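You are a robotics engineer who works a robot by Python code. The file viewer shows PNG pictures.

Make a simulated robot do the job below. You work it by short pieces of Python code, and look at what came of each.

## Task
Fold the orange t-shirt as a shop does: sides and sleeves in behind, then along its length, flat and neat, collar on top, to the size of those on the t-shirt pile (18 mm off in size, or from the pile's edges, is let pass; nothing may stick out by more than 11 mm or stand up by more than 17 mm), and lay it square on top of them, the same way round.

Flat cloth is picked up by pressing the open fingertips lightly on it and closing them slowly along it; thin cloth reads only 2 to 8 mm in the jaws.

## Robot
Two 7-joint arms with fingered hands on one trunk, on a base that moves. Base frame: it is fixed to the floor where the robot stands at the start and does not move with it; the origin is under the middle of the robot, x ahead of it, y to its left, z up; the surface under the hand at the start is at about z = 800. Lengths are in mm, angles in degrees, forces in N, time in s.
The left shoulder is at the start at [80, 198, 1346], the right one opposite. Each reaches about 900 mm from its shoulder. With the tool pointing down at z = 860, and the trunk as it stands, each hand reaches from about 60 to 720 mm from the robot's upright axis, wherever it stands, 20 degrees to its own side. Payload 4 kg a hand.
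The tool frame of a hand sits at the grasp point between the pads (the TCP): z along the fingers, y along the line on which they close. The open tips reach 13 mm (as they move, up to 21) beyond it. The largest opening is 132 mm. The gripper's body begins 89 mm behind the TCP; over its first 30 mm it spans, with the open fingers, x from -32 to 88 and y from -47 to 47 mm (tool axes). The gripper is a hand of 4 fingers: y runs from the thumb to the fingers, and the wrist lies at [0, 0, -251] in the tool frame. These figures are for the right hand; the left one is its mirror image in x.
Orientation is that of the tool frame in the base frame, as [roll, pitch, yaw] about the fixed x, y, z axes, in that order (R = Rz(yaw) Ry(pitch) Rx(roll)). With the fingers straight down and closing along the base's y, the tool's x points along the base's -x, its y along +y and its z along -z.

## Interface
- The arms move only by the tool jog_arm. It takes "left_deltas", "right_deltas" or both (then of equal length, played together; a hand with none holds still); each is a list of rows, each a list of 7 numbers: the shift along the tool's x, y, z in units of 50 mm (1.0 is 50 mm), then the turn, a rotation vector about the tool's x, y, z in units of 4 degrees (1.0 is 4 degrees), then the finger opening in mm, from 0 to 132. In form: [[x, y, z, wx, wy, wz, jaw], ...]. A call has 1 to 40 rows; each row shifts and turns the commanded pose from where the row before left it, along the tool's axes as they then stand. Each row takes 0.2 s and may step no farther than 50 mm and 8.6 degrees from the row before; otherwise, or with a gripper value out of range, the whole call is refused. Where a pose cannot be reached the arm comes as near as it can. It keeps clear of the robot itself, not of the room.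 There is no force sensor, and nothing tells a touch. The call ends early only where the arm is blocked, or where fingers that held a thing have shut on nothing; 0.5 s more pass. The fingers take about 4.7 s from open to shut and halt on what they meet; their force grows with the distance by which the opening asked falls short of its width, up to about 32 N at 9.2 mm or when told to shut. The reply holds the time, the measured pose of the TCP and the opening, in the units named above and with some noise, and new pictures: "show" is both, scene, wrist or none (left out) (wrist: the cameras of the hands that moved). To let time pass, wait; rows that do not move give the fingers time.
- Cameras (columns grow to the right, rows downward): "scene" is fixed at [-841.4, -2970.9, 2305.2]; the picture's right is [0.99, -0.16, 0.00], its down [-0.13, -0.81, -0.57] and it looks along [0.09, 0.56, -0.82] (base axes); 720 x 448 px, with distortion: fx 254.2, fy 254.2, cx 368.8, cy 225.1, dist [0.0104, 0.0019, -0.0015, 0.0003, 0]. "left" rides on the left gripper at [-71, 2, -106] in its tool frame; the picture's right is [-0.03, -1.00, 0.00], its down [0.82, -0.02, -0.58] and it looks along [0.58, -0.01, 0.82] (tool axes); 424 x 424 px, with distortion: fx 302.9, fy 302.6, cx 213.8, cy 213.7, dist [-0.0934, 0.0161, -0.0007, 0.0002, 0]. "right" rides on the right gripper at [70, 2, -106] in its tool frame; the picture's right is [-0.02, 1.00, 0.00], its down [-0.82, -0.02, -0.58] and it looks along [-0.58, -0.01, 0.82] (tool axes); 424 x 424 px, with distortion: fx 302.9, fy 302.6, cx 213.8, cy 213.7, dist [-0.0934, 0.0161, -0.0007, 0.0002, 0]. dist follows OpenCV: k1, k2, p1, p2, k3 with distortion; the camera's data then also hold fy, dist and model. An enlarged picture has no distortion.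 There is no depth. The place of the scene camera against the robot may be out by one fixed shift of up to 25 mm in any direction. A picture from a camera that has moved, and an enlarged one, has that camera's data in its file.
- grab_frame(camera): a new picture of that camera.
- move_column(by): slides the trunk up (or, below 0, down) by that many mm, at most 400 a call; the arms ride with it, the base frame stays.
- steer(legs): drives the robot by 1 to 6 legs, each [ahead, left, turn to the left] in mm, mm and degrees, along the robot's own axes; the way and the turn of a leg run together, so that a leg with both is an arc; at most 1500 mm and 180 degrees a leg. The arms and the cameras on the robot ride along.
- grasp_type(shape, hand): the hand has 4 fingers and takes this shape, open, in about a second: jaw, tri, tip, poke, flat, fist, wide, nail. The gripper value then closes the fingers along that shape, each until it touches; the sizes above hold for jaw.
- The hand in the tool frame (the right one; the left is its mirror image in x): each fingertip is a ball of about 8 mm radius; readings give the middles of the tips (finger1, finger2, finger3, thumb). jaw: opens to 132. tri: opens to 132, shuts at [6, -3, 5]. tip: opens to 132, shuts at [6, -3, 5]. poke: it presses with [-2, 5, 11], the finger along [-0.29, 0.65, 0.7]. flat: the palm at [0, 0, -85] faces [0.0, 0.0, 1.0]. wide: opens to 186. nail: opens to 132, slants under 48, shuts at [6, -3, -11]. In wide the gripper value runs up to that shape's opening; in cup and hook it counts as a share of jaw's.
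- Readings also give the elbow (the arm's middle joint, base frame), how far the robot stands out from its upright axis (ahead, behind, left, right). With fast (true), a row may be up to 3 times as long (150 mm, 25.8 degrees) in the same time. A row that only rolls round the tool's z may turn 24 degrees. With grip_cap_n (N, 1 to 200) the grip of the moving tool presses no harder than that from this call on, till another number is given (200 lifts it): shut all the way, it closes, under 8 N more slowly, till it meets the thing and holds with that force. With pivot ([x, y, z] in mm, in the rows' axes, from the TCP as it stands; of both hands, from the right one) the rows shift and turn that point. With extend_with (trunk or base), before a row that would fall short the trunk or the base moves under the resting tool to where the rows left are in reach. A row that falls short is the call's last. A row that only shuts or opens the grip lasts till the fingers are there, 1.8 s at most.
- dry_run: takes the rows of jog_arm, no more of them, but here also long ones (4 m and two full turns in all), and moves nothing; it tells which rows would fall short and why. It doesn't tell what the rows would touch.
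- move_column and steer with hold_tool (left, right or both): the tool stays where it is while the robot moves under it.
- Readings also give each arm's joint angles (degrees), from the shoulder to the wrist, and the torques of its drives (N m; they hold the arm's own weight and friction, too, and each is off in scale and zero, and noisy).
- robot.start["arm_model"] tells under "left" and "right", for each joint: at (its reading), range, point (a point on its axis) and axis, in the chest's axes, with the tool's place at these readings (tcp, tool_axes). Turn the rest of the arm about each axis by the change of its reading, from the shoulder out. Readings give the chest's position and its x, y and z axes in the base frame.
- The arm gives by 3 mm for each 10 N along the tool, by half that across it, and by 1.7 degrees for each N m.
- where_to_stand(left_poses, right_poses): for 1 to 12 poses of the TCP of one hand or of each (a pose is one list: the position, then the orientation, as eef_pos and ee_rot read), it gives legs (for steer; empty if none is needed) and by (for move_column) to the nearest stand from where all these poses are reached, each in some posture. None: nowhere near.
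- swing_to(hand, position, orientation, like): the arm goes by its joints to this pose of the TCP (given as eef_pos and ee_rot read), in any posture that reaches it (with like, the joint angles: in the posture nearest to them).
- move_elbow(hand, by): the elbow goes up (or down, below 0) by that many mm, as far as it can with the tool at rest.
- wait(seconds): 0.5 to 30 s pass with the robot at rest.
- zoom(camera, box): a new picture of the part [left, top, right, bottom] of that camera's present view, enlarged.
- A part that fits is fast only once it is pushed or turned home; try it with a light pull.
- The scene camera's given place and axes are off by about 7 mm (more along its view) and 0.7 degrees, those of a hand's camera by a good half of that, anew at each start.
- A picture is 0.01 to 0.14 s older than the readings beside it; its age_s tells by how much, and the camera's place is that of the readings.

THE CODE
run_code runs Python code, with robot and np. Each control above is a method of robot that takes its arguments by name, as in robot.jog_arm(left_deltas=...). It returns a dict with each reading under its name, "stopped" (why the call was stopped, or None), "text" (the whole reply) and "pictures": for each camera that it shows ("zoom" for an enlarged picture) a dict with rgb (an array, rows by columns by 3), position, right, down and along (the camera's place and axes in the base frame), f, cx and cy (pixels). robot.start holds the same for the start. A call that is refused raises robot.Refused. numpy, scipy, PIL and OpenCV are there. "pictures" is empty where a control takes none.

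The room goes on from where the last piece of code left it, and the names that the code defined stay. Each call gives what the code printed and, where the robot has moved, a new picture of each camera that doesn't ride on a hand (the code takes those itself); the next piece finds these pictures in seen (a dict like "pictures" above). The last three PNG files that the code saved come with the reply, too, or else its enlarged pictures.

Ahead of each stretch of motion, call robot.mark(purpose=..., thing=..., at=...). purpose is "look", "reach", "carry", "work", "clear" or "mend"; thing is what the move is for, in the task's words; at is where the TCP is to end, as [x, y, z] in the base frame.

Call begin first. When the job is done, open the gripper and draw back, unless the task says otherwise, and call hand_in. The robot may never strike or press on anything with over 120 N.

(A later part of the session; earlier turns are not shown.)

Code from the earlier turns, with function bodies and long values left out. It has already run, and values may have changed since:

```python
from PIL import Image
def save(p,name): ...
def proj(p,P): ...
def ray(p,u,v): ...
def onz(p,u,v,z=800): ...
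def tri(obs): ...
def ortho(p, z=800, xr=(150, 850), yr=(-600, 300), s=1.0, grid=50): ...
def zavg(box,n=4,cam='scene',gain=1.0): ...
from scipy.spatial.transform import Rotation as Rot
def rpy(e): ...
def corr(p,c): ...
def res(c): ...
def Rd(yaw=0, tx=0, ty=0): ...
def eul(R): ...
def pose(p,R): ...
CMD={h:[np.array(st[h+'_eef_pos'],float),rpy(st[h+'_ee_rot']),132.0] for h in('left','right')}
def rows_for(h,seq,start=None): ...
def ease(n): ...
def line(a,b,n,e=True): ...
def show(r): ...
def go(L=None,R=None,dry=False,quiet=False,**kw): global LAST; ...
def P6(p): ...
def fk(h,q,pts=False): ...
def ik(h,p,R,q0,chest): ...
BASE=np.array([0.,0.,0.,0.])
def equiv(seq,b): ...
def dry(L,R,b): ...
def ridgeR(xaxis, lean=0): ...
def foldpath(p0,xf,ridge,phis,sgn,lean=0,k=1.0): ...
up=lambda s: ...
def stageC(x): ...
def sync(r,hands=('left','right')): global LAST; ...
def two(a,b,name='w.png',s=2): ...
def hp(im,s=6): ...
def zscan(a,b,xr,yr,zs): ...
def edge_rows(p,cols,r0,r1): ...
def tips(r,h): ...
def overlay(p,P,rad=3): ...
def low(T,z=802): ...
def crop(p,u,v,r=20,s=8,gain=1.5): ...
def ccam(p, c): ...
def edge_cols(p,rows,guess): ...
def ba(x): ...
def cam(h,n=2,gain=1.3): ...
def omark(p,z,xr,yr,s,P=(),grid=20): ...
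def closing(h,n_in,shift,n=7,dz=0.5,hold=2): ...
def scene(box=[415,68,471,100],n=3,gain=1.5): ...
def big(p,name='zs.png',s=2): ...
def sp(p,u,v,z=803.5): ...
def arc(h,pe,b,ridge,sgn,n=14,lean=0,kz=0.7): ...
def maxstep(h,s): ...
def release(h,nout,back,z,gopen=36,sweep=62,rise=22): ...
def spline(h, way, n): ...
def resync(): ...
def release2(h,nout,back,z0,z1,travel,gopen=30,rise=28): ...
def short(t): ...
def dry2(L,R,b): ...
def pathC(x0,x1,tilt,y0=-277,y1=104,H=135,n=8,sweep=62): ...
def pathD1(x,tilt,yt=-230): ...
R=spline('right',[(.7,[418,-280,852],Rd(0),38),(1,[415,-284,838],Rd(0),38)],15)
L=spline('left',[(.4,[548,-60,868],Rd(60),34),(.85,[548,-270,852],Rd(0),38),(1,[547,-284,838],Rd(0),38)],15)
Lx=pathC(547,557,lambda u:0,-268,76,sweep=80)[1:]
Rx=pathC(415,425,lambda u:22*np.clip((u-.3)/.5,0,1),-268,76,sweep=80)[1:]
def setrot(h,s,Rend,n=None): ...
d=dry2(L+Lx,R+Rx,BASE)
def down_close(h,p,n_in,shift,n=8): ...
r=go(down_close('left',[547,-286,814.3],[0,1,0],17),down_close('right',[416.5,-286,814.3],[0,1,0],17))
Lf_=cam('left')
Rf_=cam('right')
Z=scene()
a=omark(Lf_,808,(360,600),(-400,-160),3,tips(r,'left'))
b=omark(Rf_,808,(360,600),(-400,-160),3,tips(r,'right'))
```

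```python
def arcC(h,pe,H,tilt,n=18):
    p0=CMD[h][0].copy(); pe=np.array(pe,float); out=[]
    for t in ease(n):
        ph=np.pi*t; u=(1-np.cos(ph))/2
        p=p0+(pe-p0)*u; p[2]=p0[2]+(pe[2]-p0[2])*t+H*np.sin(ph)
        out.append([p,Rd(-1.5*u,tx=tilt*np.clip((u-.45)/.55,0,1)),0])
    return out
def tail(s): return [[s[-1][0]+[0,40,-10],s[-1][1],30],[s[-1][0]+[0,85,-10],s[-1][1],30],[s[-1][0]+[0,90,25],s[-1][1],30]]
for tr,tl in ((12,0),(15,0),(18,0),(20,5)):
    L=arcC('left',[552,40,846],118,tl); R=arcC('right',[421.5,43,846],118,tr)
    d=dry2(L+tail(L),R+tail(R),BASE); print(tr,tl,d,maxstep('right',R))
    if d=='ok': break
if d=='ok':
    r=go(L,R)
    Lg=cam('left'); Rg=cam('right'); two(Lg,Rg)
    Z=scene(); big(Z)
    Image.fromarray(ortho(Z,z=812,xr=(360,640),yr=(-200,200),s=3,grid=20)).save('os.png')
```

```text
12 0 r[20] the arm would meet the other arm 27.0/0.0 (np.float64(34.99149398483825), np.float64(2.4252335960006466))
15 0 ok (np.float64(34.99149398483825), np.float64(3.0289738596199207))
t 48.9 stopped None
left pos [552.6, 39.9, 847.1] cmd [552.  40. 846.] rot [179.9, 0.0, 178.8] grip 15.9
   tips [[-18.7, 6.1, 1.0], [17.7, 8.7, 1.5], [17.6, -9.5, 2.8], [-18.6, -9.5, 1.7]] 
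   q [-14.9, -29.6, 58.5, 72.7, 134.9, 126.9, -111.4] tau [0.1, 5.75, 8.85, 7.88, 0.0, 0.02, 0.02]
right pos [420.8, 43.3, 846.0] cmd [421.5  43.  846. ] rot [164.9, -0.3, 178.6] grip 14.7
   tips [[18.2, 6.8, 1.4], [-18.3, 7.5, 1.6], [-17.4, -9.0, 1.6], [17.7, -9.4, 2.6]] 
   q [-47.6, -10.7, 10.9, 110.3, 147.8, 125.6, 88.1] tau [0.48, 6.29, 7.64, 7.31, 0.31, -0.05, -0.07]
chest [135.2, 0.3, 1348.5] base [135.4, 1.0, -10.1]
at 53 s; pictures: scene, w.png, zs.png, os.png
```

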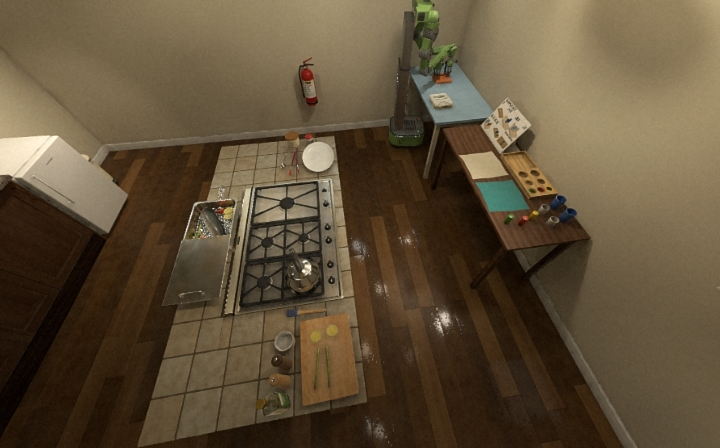

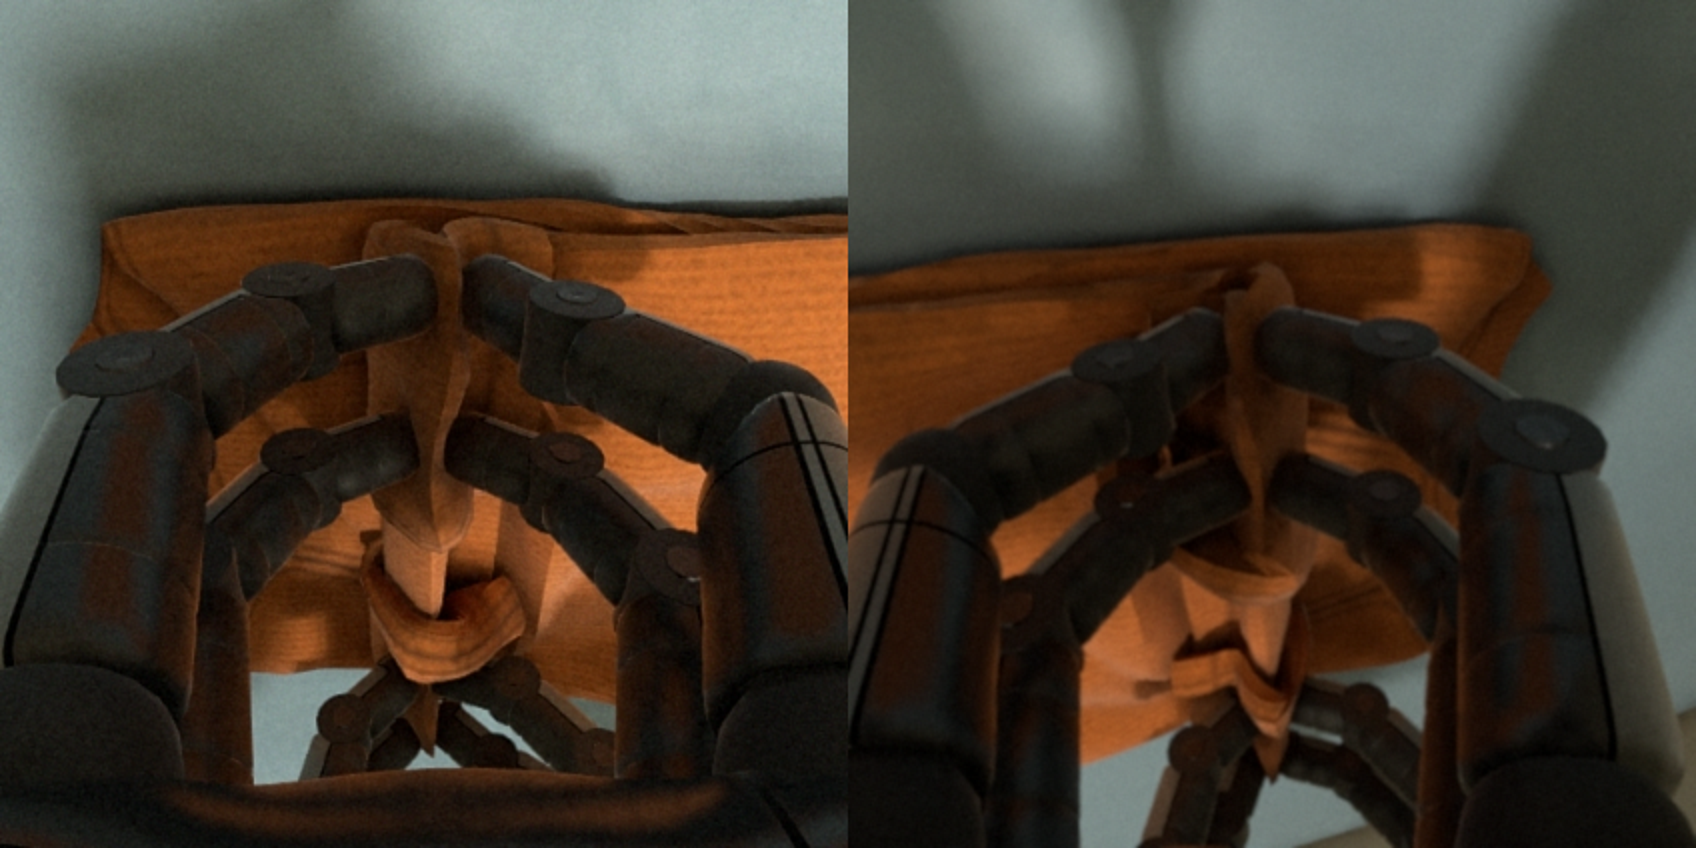

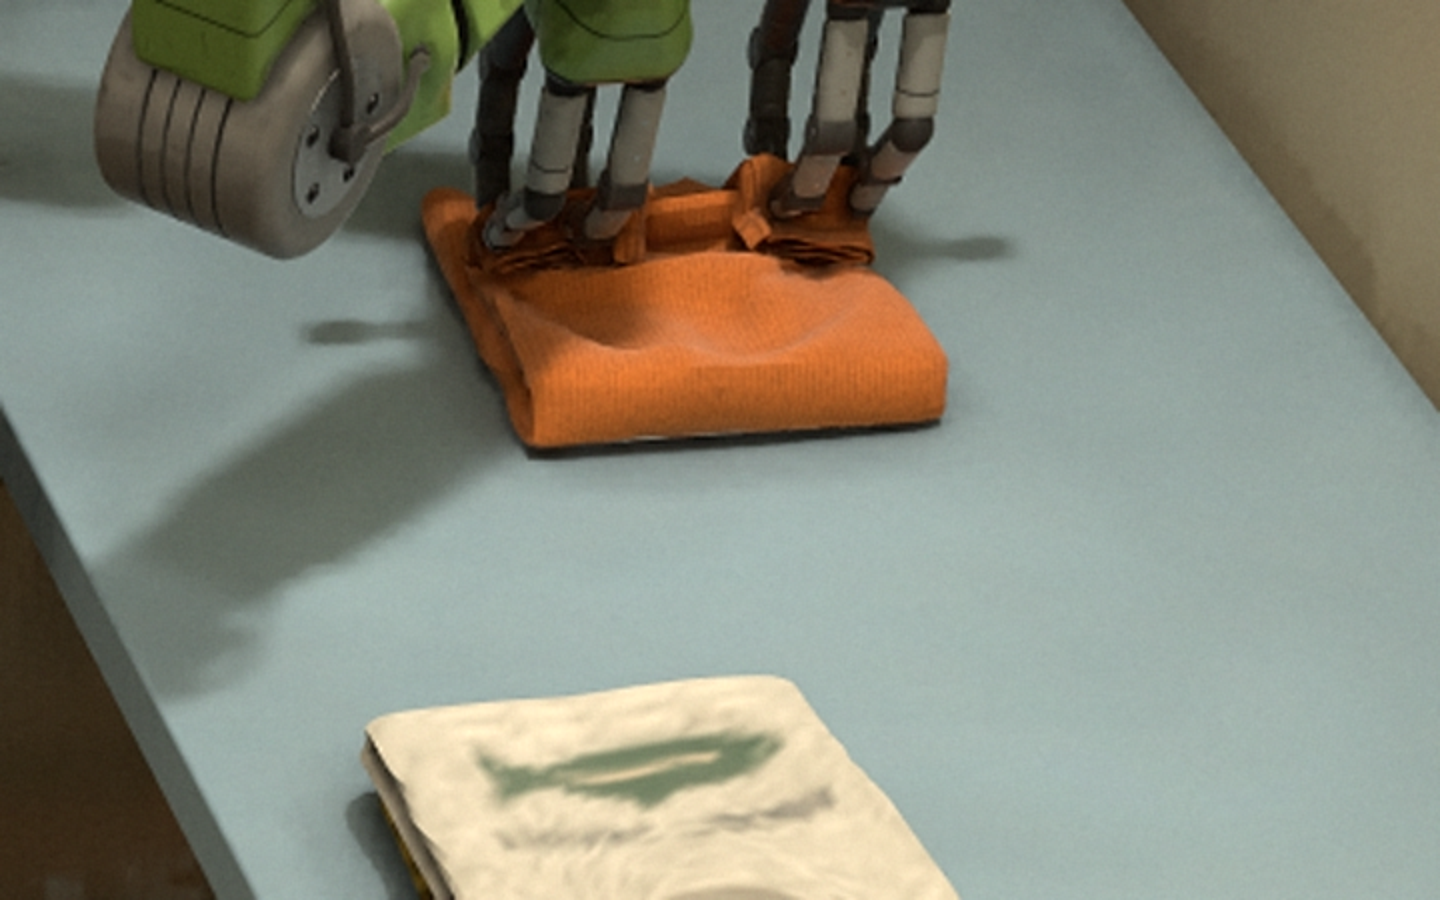

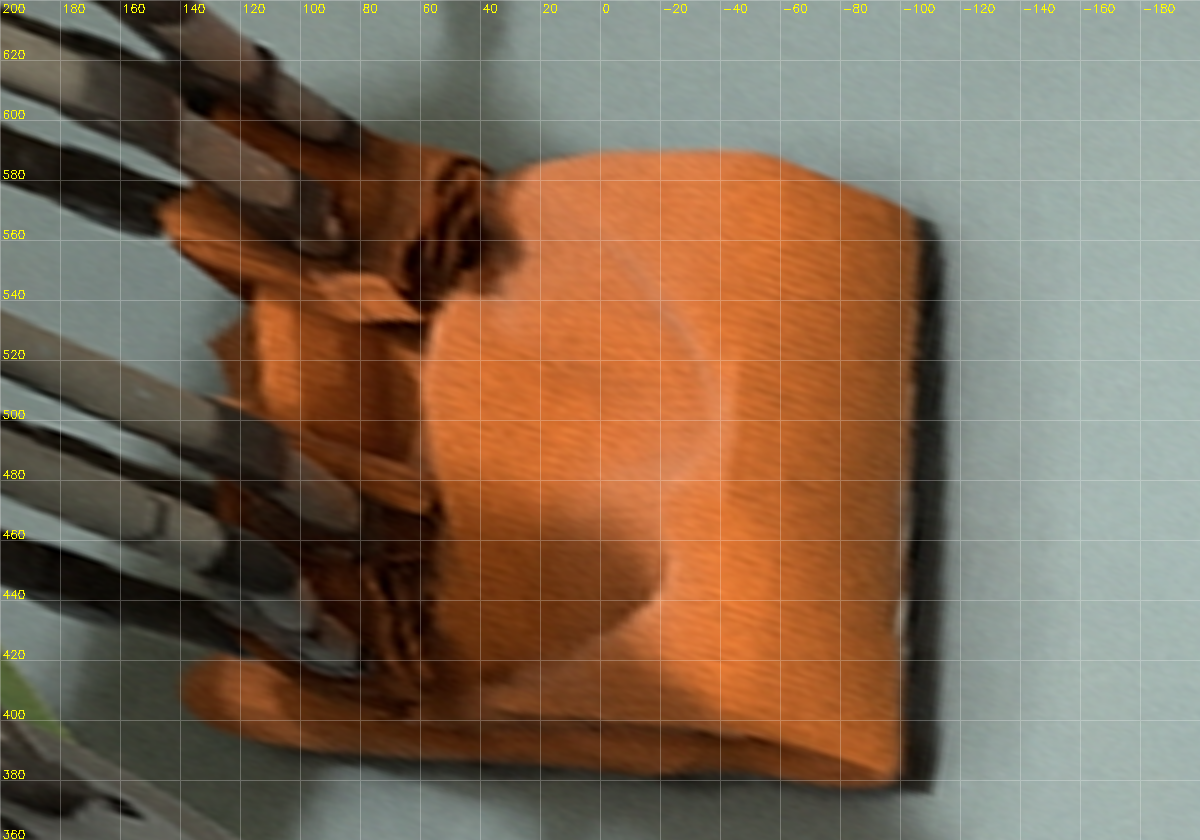

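```python
robot.mark(purpose='work',thing='orange t-shirt: lay the hem down and brush it out to the shoulders',at=[423,130,850])
def relC(h,t0,t1,ztip):
    p=CMD[h][0].copy(); out=[]
    gg=[0,0,6,12,18,24,28,28]; tr=[0,0,0,3,9,18,30,44]; n=len(gg)
    for i in range(n):
        a=t0+(t1-t0)*min(1,(i+1)/6); R=Rd(-1.5,tx=a)
        # place the trailing tip: its middle at y0+travel, its underside at ztip
        off=R@np.array([0,-(8+gg[i]/2),1.5 if gg[i]==0 else 5])
        tip0=p+CMD[h][1]@np.array([0,-8,1.5])
        zt=tip0[2]+(ztip+8-tip0[2])*min(1,(i+1)/4)
        out.append([np.array([tip0[0]+.03*tr[i],tip0[1]+tr[i],zt])-off,R,gg[i]])
    return out
def tail(s): return [[s[-1][0]+[0,45,6],s[-1][1],30],[s[-1][0]+[0,52,35],s[-1][1],30]]
for tr,tl in ((22,10),(24,10),(22,6),(20,4),(18,0)):
    L=relC('left',0,tl,821); R=relC('right',15,tr,819)
    d=dry2(L+tail(L),R+tail(R),BASE); print(tr,tl,d)
    if d=='ok': break
print(np.round([w[0] for w in L],1),np.round([w[0] for w in R],1))
if d=='ok':
    r=go(L,R)
    Lh=cam('left'); Rh=cam('right'); two(Lh,Rh)
    Z=scene(); big(Z)
```

```text
22 10 r[9, 10] the arm would meet the other arm 4.0/0.0
24 10 ok
[[552.   40.  842.4]
 [552.   39.9 838.7]
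 [552.1  42.5 838.8]
 [552.2  48.3 835.6]
 [552.5  57.1 836.4]
 [552.9  68.8 837.4]
 [553.3  82.8 837.7]
 [553.7  96.8 837.7]] [[421.5  42.9 842.3]
 [421.5  42.8 838.6]
 [421.6  44.4 839.3]
 [421.7  49.9 836.7]
 [422.   58.5 838.1]
 [422.4  69.9 839.7]
 [422.8  83.7 840.5]
 [423.2  97.7 840.5]]
t 56.3 stopped None
left pos [554.4, 96.7, 839.3] cmd [553.7  96.8 837.7] rot [170.1, -0.1, 178.5] grip 27.3
   tips [[-18.4, 22.0, 6.3], [18.1, 22.5, 5.0], [18.4, -21.2, 5.1], [-18.0, -22.4, 6.0]] 
   q [-12.7, -31.9, 60.9, 69.8, 124.8, 128.0, -116.3] tau [-0.24, 5.77, 8.45, 7.56, -0.3, -0.16, 0.07]
right pos [422.6, 98.4, 841.1] cmd [423.2  97.7 840.5] rot [156.1, -0.3, 178.7] grip 27.0
   tips [[18.2, 22.3, 5.6], [-18.1, 21.9, 6.0], [-18.5, -22.4, 5.4], [17.8, -22.1, 5.8]] 
   q [-50.2, -7.4, 7.6, 107.3, 161.7, 111.2, 98.4] tau [0.55, 7.13, 7.92, 6.92, 0.4, 0.11, -0.07]
chest [135.2, 0.8, 1348.5] base [135.4, 1.0, -10.1]
at 61 s; pictures: scene, w.png, zs.png
```

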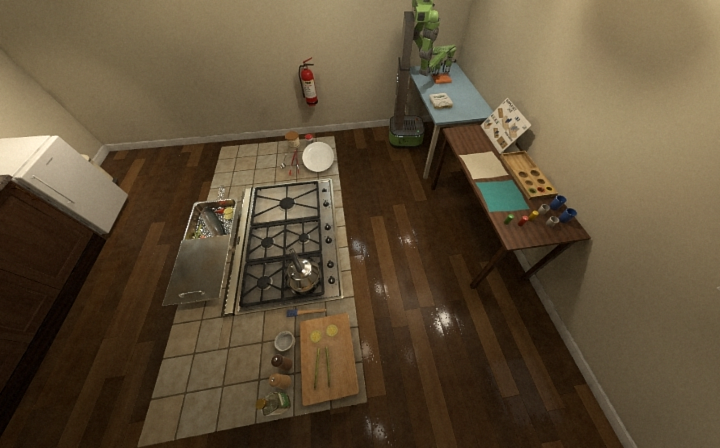

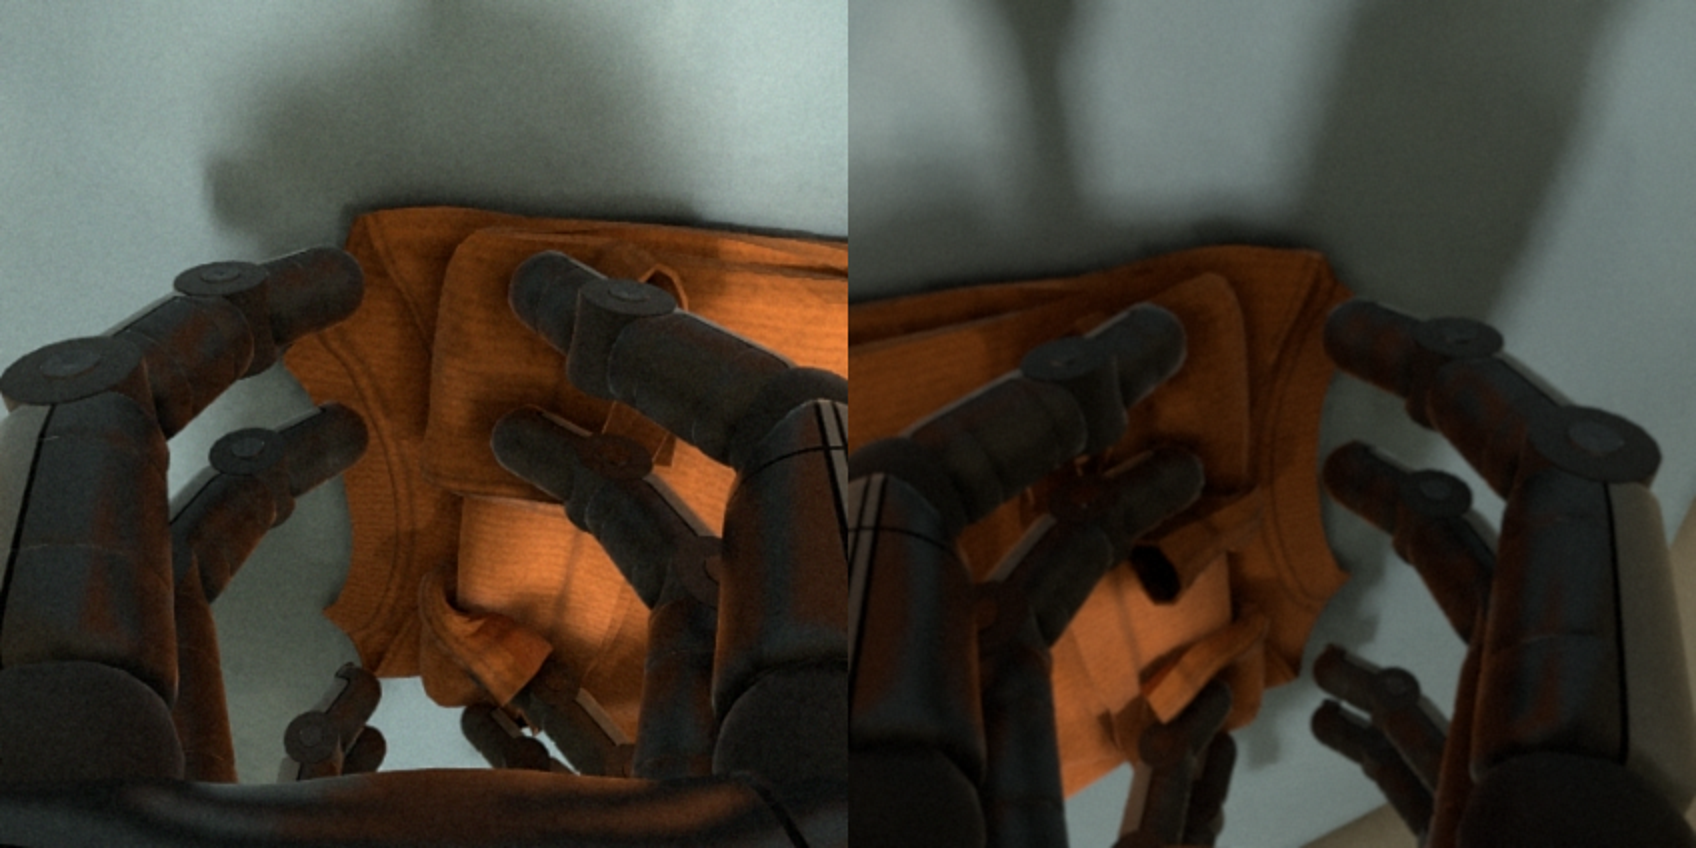

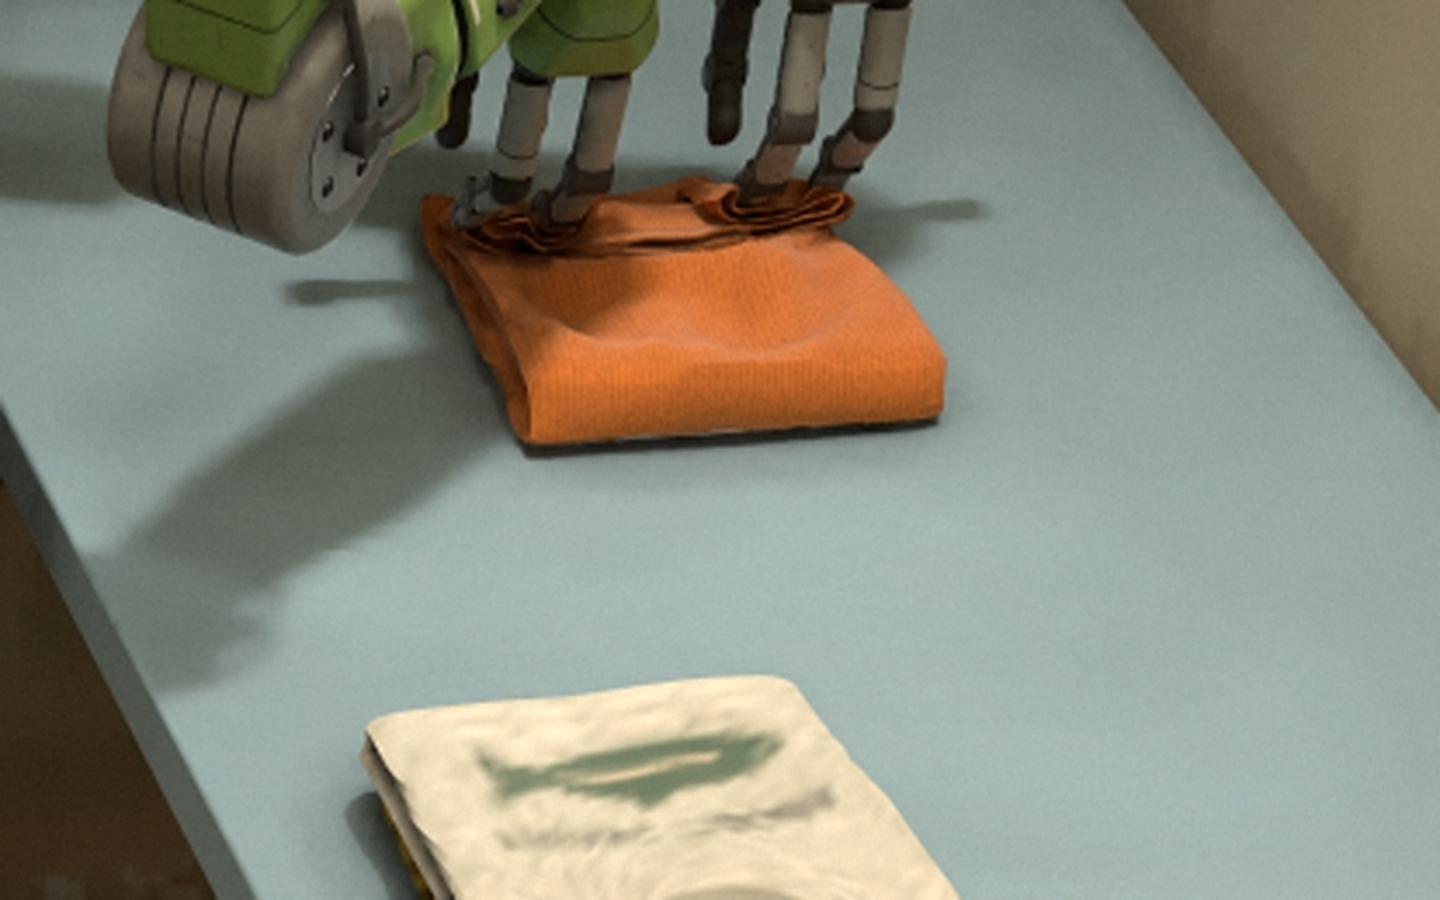

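```python
a=omark(Lh,820,(380,600),(-40,180),3.6,tips(r,'left')); b=omark(Rh,820,(380,600),(-40,180),3.6,tips(r,'right'))
Image.fromarray(np.hstack([a,b])).save('o2.png')
P=lambda p,u,v:(p,(u-848)/2 if u>848 else u/2,v/2)
print('far neck',tri([P(Lh,280,357),P(Rh,1350,577)]))
print('near neck',onz(Lh,323/2,611/2,804),onz(Rh,(1353-848)/2,290/2,804))
print('crest mid',onz(Lh,458/2,560/2,820),onz(Rh,(1230-848)/2,600/2,820))
print('edge mid',onz(Lh,600/2,640/2,826),onz(Rh,(1085-848)/2,630/2,826))
Z2=scene([428,66,456,88],4); big(Z2)
print('roll',sp(Z,535,443,806),sp(Z,940,412,806),'shadow',sp(Z,525,457,801.5),sp(Z,940,424,801.5))
```

```text
far neck (array([536.11836497, 145.39133779, 803.6454039 ]), [np.float64(1.192759224487178), np.float64(1.1927592244872132)])
near neck [421.96212659 146.04786818 804.        ] [413.4559434  141.19821211 804.        ]
crest mid [479.29576139  91.68987501 820.        ] [501.11107644  90.25317425 820.        ]
edge mid [457.10540219  45.4495599  826.        ] [483.86294705  46.96673972 826.        ]
roll [388. -85. 806.] [576. -88. 806.] shadow [383. -88. 801.] [576. -90. 802.]
at 67 s; pictures: o2.png, zs.png
```

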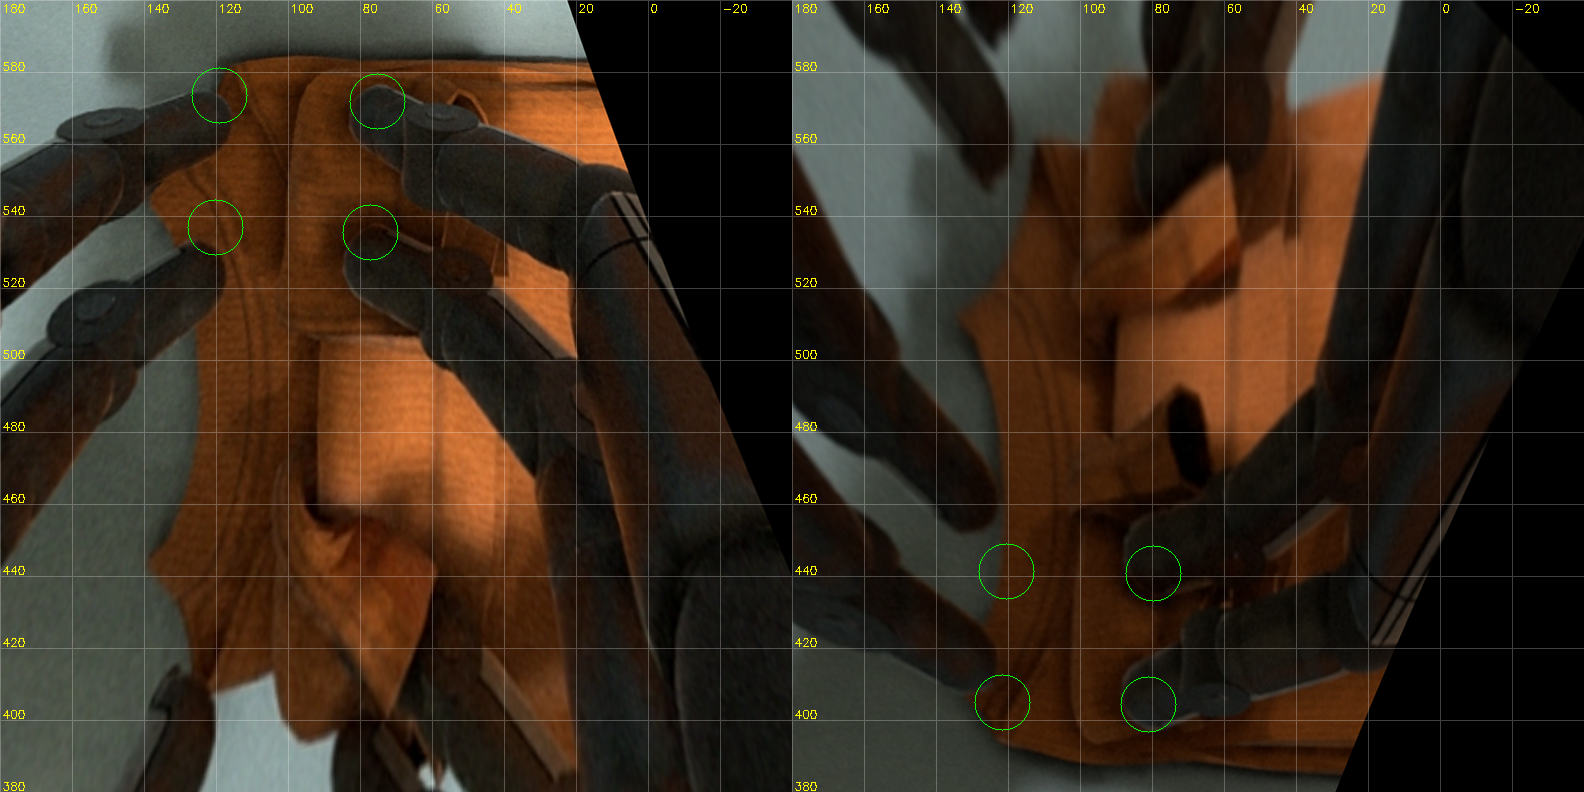

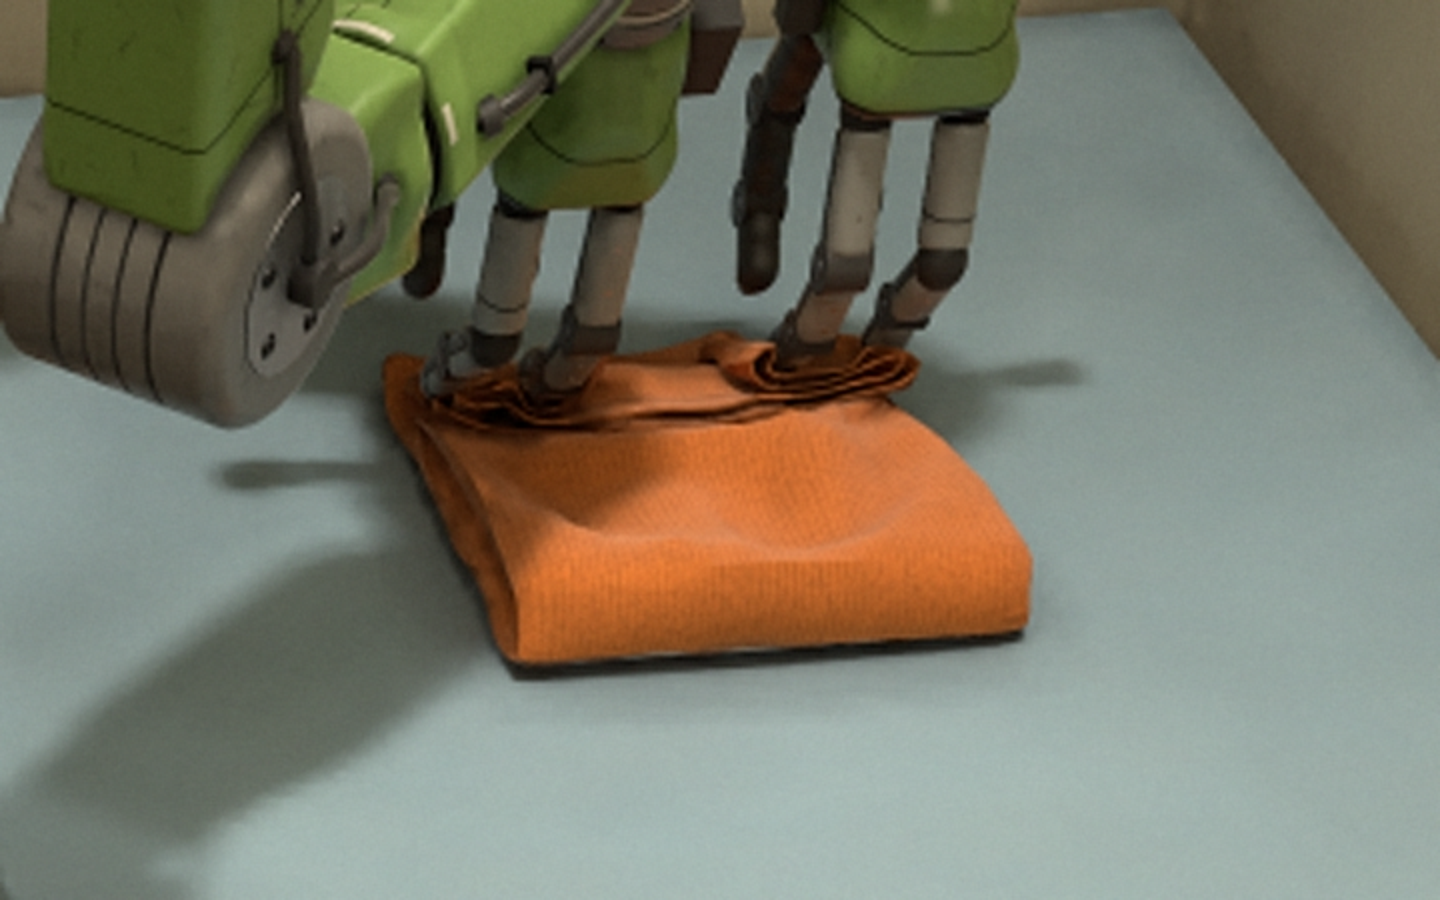

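```python
def stroke(h,steps):
    p,R,g=CMD[h]; return [[p+np.array([.03*a,a,b]),R,g] for a,b in steps]
stp=[(10,0),(21,-.5),(32,-1),(42,-1),(50,2),(55,14)]
L=stroke('left',stp); R=stroke('right',stp)
d=dry2(L,R,BASE); print(d)
if d=='ok':
    r=go(L,R)
    Li=cam('left'); Ri=cam('right'); two(Li,Ri)
    Z2=scene([428,66,456,88],3); big(Z2)
    a=omark(Li,818,(380,600),(-20,200),3.6,tips(r,'left')); b=omark(Ri,818,(380,600),(-20,200),3.6,tips(r,'right'))
    Image.fromarray(np.hstack([a,b])).save('o2.png')
```

```text
ok
t 73.1 stopped None
left pos [555.9, 152.6, 852.9] cmd [555.3 151.8 851.7] rot [170.1, 0.0, 178.5] grip 27.0
   tips [[-18.4, 22.0, 6.3], [18.1, 22.5, 5.0], [18.4, -21.2, 5.1], [-18.0, -22.4, 6.0]] 
   q [-3.3, -36.9, 64.5, 72.7, 124.4, 127.8, -125.9] tau [-0.17, 5.49, 8.7, 8.02, -0.31, 0.0, 0.0]
right pos [423.9, 152.8, 855.1] cmd [424.8 152.7 854.5] rot [156.1, -0.3, 178.7] grip 28.5
   tips [[18.2, 22.3, 5.6], [-18.1, 21.9, 6.0], [-18.5, -22.4, 5.4], [18.0, -22.3, 5.4]] 
   q [-56.7, -0.8, 8.2, 101.8, 159.9, 110.9, 105.0] tau [0.64, 9.12, 8.33, 7.43, 0.37, -0.04, -0.07]
chest [135.1, 0.8, 1348.5] base [135.4, 1.0, -10.1]
at 73 s; pictures: scene, w.png, zs.png, o2.png
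```

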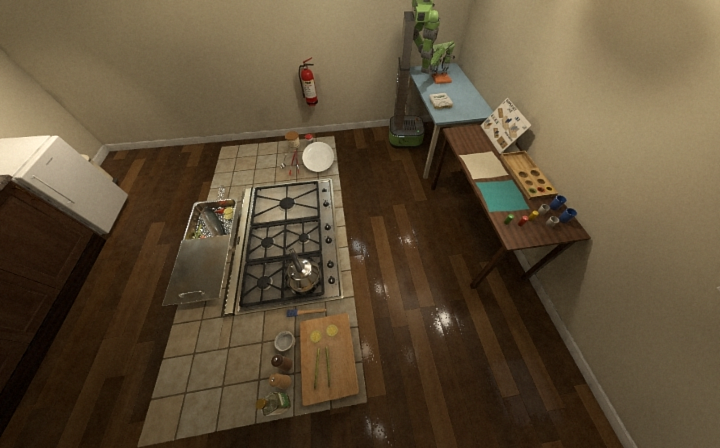

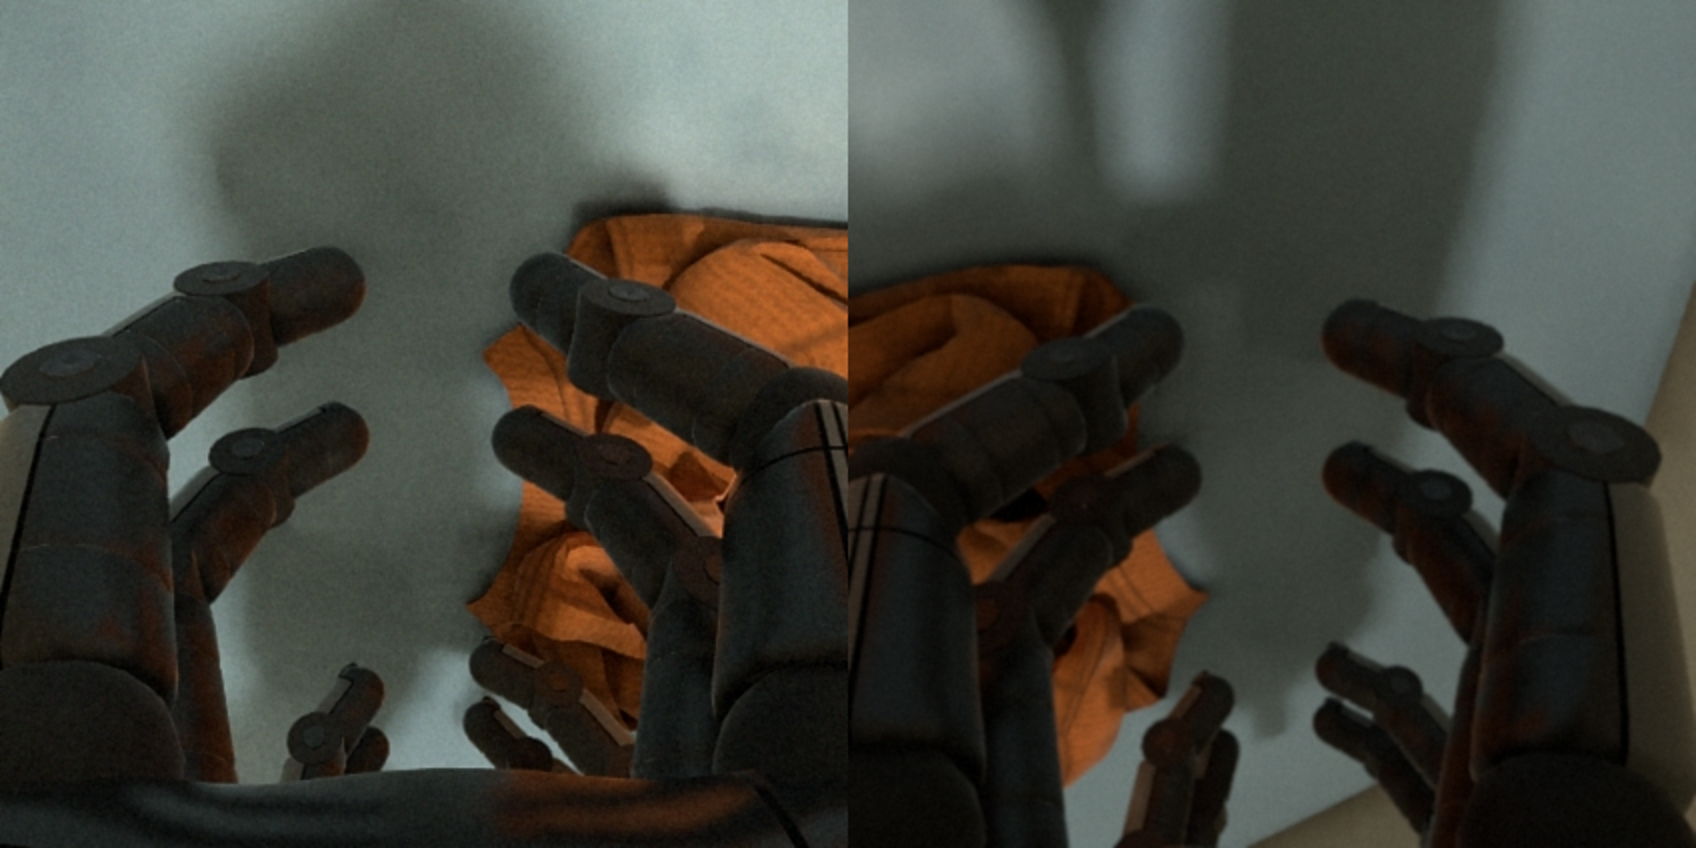

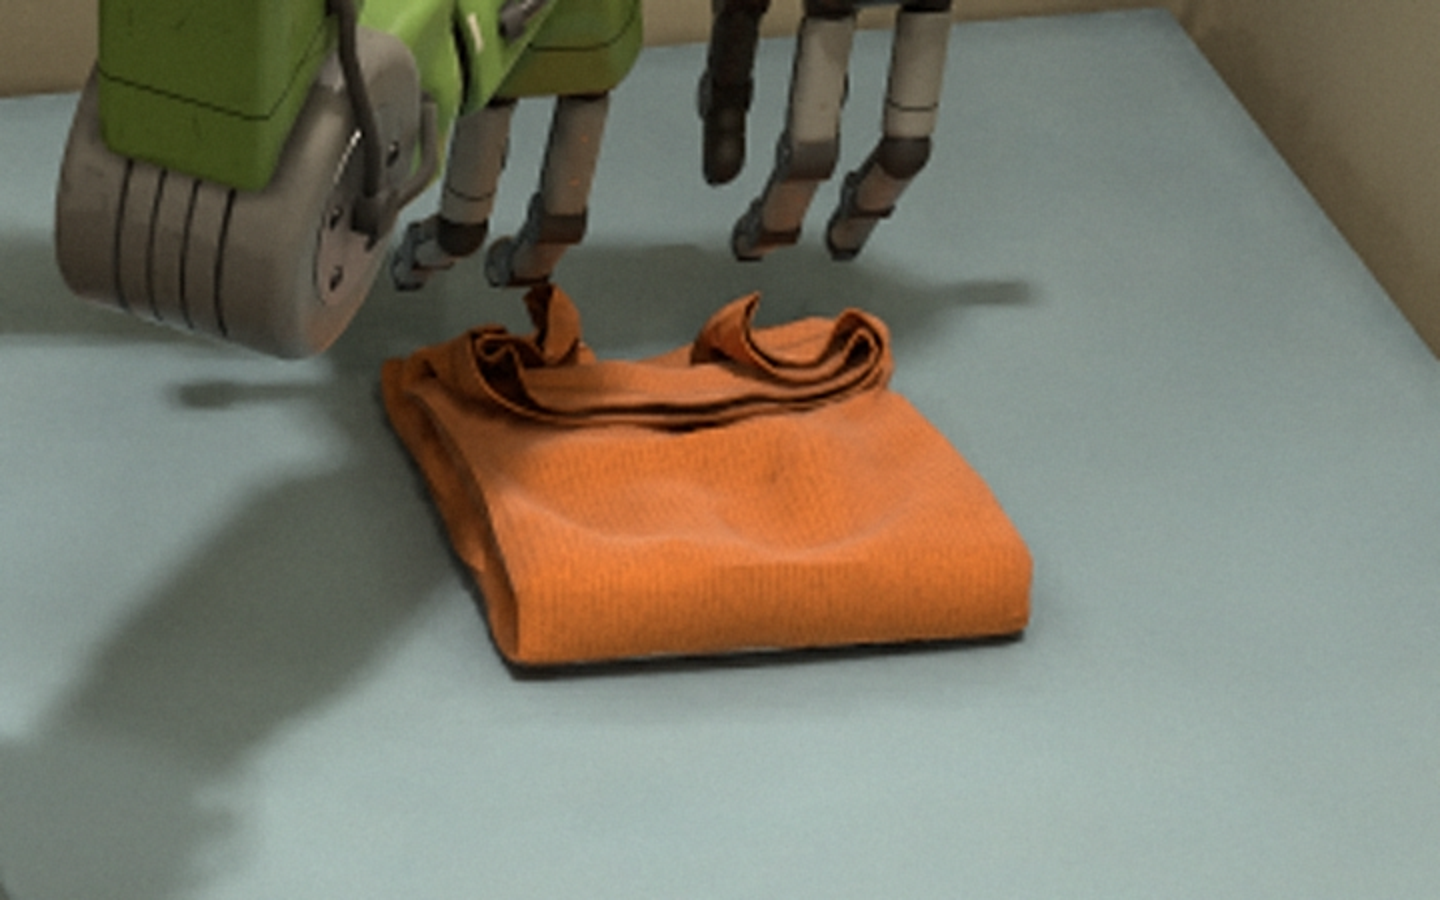

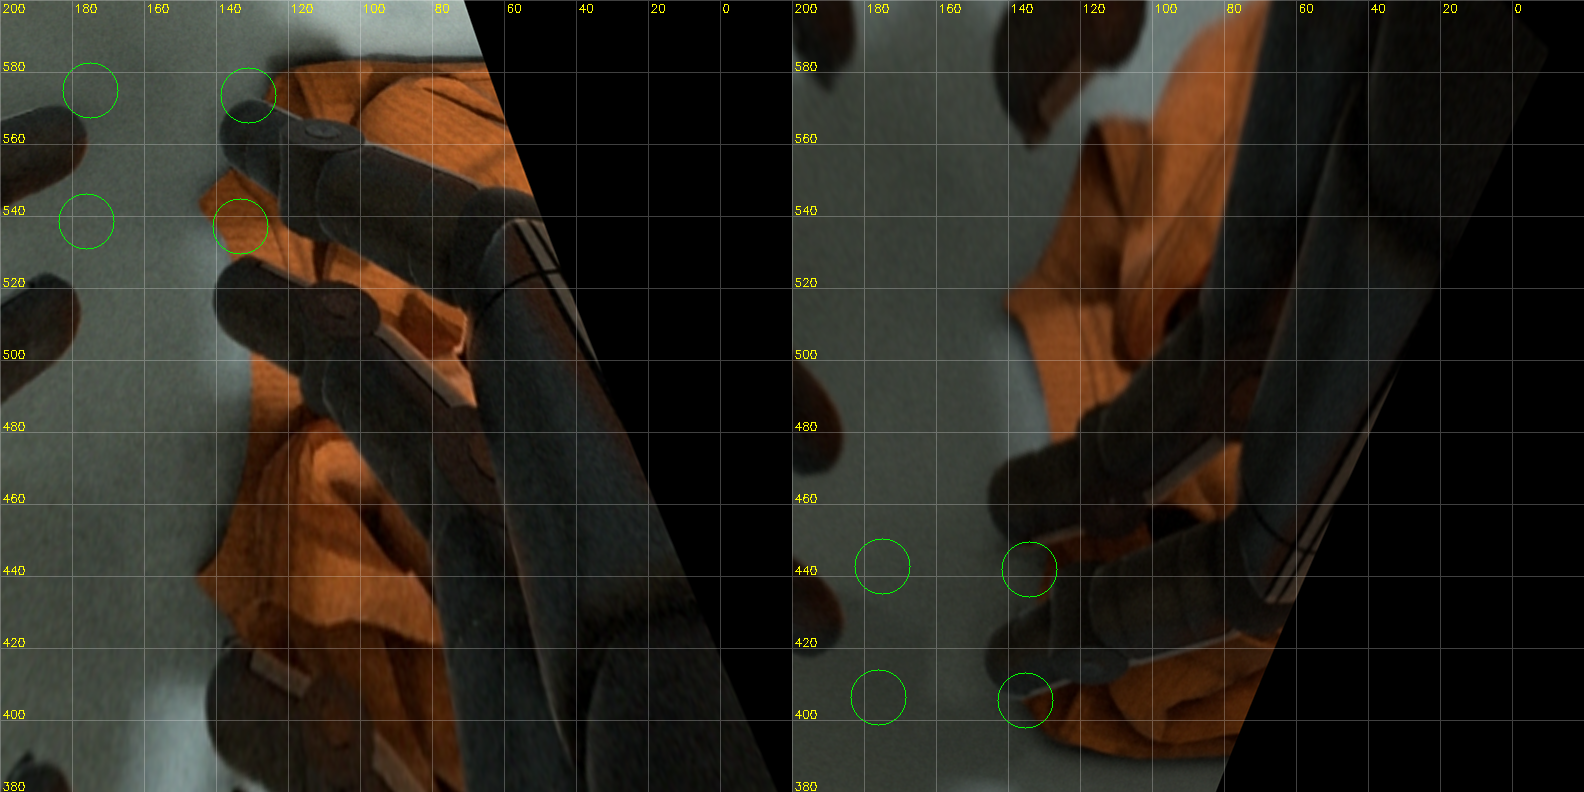

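```python
resync()
robot.mark(purpose='mend',thing='orange t-shirt: turn the doubled-back hem out flat',at=[392,50,870])
def tcp_for(tip,R,g,xo=0):
    return np.array(tip,float)-R@np.array([xo,-(8+g/2),5])
for tr,tl in ((24,22),(24,16),(22,12)):
    RRs=Rd(0,tx=tr); RLs=Rd(0,tx=tl); G=72
    R=spline('right',[(.3,tcp_for([408,118,872],RRs,42),RRs,42),(.7,tcp_for([394,45,872],RRs,62),RRs,62),(1,tcp_for([392,12,850],RRs,G),RRs,G)],9)
    L=spline('left',[(.3,tcp_for([570,118,872],RLs,42),RLs,42),(.7,tcp_for([582,45,872],RLs,62),RLs,62),(1,tcp_for([584,12,852],RLs,G),RLs,G)],9)
    ex=lambda x,R_:[[tcp_for([x,y,z],R_,G),R_,G] for y,z in ((25,830),(60,832),(95,860),(135,840),(140,825))]
    d=dry2(L+ex(584,RLs),R+ex(392,RRs),BASE); print(tr,tl,d,maxstep('left',L),maxstep('right',R))
    if d=='ok': break
if d=='ok':
    r=go(L,R)
    Lj=cam('left',gain=1.7); Rj=cam('right',gain=1.7); two(Lj,Rj)
    Z3=scene([428,66,456,88],3); big(Z3)
    print(tips(r,'left').round(1),tips(r,'right').round(1))
```

```text
24 22 l[1, 2] the arm would meet the other arm 16.0/6.0 | r[1, 13, 14] the arm would meet the other arm 8.0/0.0 (np.float64(21.87528502563442), np.float64(6.284336129599568)) (np.float64(21.96197966158899), np.float64(0.7794978988394627))
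24 16 l[1, 2] the arm would meet the other arm 10.0/2.0 | r[1, 13, 14] the arm would meet the other arm 9.0/0.0 (np.float64(21.919662439848494), np.float64(3.2138657692907695)) (np.float64(21.96197966158899), np.float64(0.7794978988394627))
22 12 r[13, 14] the arm would meet the other arm 25.0/0.0 (np.float64(21.956187264820013), np.float64(1.2991394188981111)) (np.float64(21.9729336188246), np.float64(1.2991394188981096))
at 73 s; pictures: scene
```

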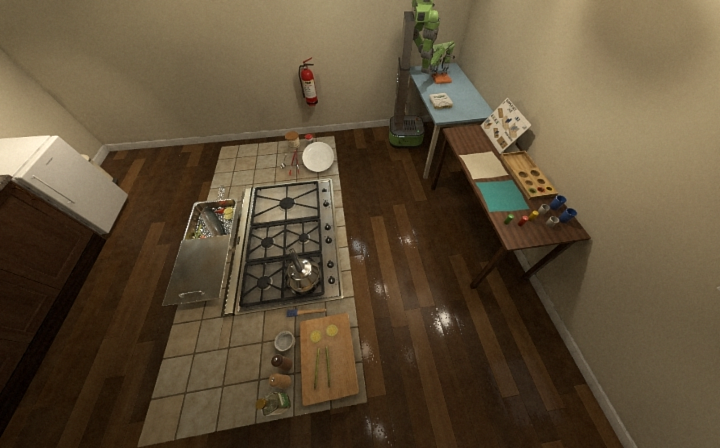

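```python
for tr,tl,te in ((24,10,4),(24,10,0),(24,6,0),(24,0,-5)):
    RRs=Rd(0,tx=tr); RLs=Rd(0,tx=tl); G=72
    R=spline('right',[(.3,tcp_for([408,118,872],RRs,42),RRs,42),(.7,tcp_for([394,45,872],RRs,62),RRs,62),(1,tcp_for([392,12,850],RRs,G),RRs,G)],9)
    L=spline('left',[(.3,tcp_for([570,118,872],RLs,42),RLs,42),(.7,tcp_for([582,45,872],RLs,62),RLs,62),(1,tcp_for([584,12,852],RLs,G),RLs,G)],9)
    ex=lambda x,t0,t1:[[tcp_for([x,y,z],Rd(0,tx=t0+(t1-t0)*f),G),Rd(0,tx=t0+(t1-t0)*f),G] for y,z,f in ((25,830,0),(60,832,0),(90,858,.5),(120,845,1),(128,825,1))]
    d=dry2(L+ex(584,tl,te),R+ex(392,tr,tr),BASE); print(tr,tl,d,maxstep('left',L),maxstep('right',R))
    if d=='ok': break
if d=='ok':
    r=go(L,R)
    Lj=cam('left',gain=1.7); Rj=cam('right',gain=1.7); two(Lj,Rj)
    Z3=scene([428,66,456,88],3); big(Z3)
    print(tips(r,'left').round(1),tips(r,'right').round(1))
```

```text
24 10 ok (np.float64(21.97607316365158), np.float64(0.779497898839463)) (np.float64(21.96197966158899), np.float64(0.7794978988394627))
t 75.6 stopped None
left pos [583.1, 53.6, 864.0] cmd [584.   54.5 864.6] rot [169.8, -0.2, 179.8] grip 70.5
   tips [[-18.0, 42.5, 5.3], [17.5, 43.9, 4.8], [18.3, -42.4, 4.6], [-17.9, -42.4, 4.7]] 
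   q [-17.1, -22.4, 62.0, 61.8, 120.6, 134.5, -115.4] tau [0.44, 7.37, 9.47, 8.39, -0.15, -0.09, 0.01]
right pos [392.2, 49.6, 871.9] cmd [392.   50.2 872.5] rot [156.0, 0.1, -179.9] grip 72.0
   tips [[17.8, 42.7, 5.3], [-17.9, 42.5, 7.0], [-17.4, -42.6, 5.6], [18.0, -44.6, 6.2]] 
   q [-46.2, -17.8, 12.1, 118.3, 158.3, 120.2, 90.1] tau [0.08, 4.56, 7.14, 7.13, 0.24, 0.2, -0.02]
chest [135.2, 0.1, 1348.5] base [135.4, 1.0, -10.1]
[[601.3  96.3 866.2]
 [565.8  97.7 867.1]
 [564.6  12.7 852. ]
 [600.8  12.6 851.8]] [[374.3  90.7 884.4]
 [410.   91.3 882.8]
 [409.7  13.  849.5]
 [374.3  11.3 848.1]]
at 76 s; pictures: scene, w.png, zs.png
```

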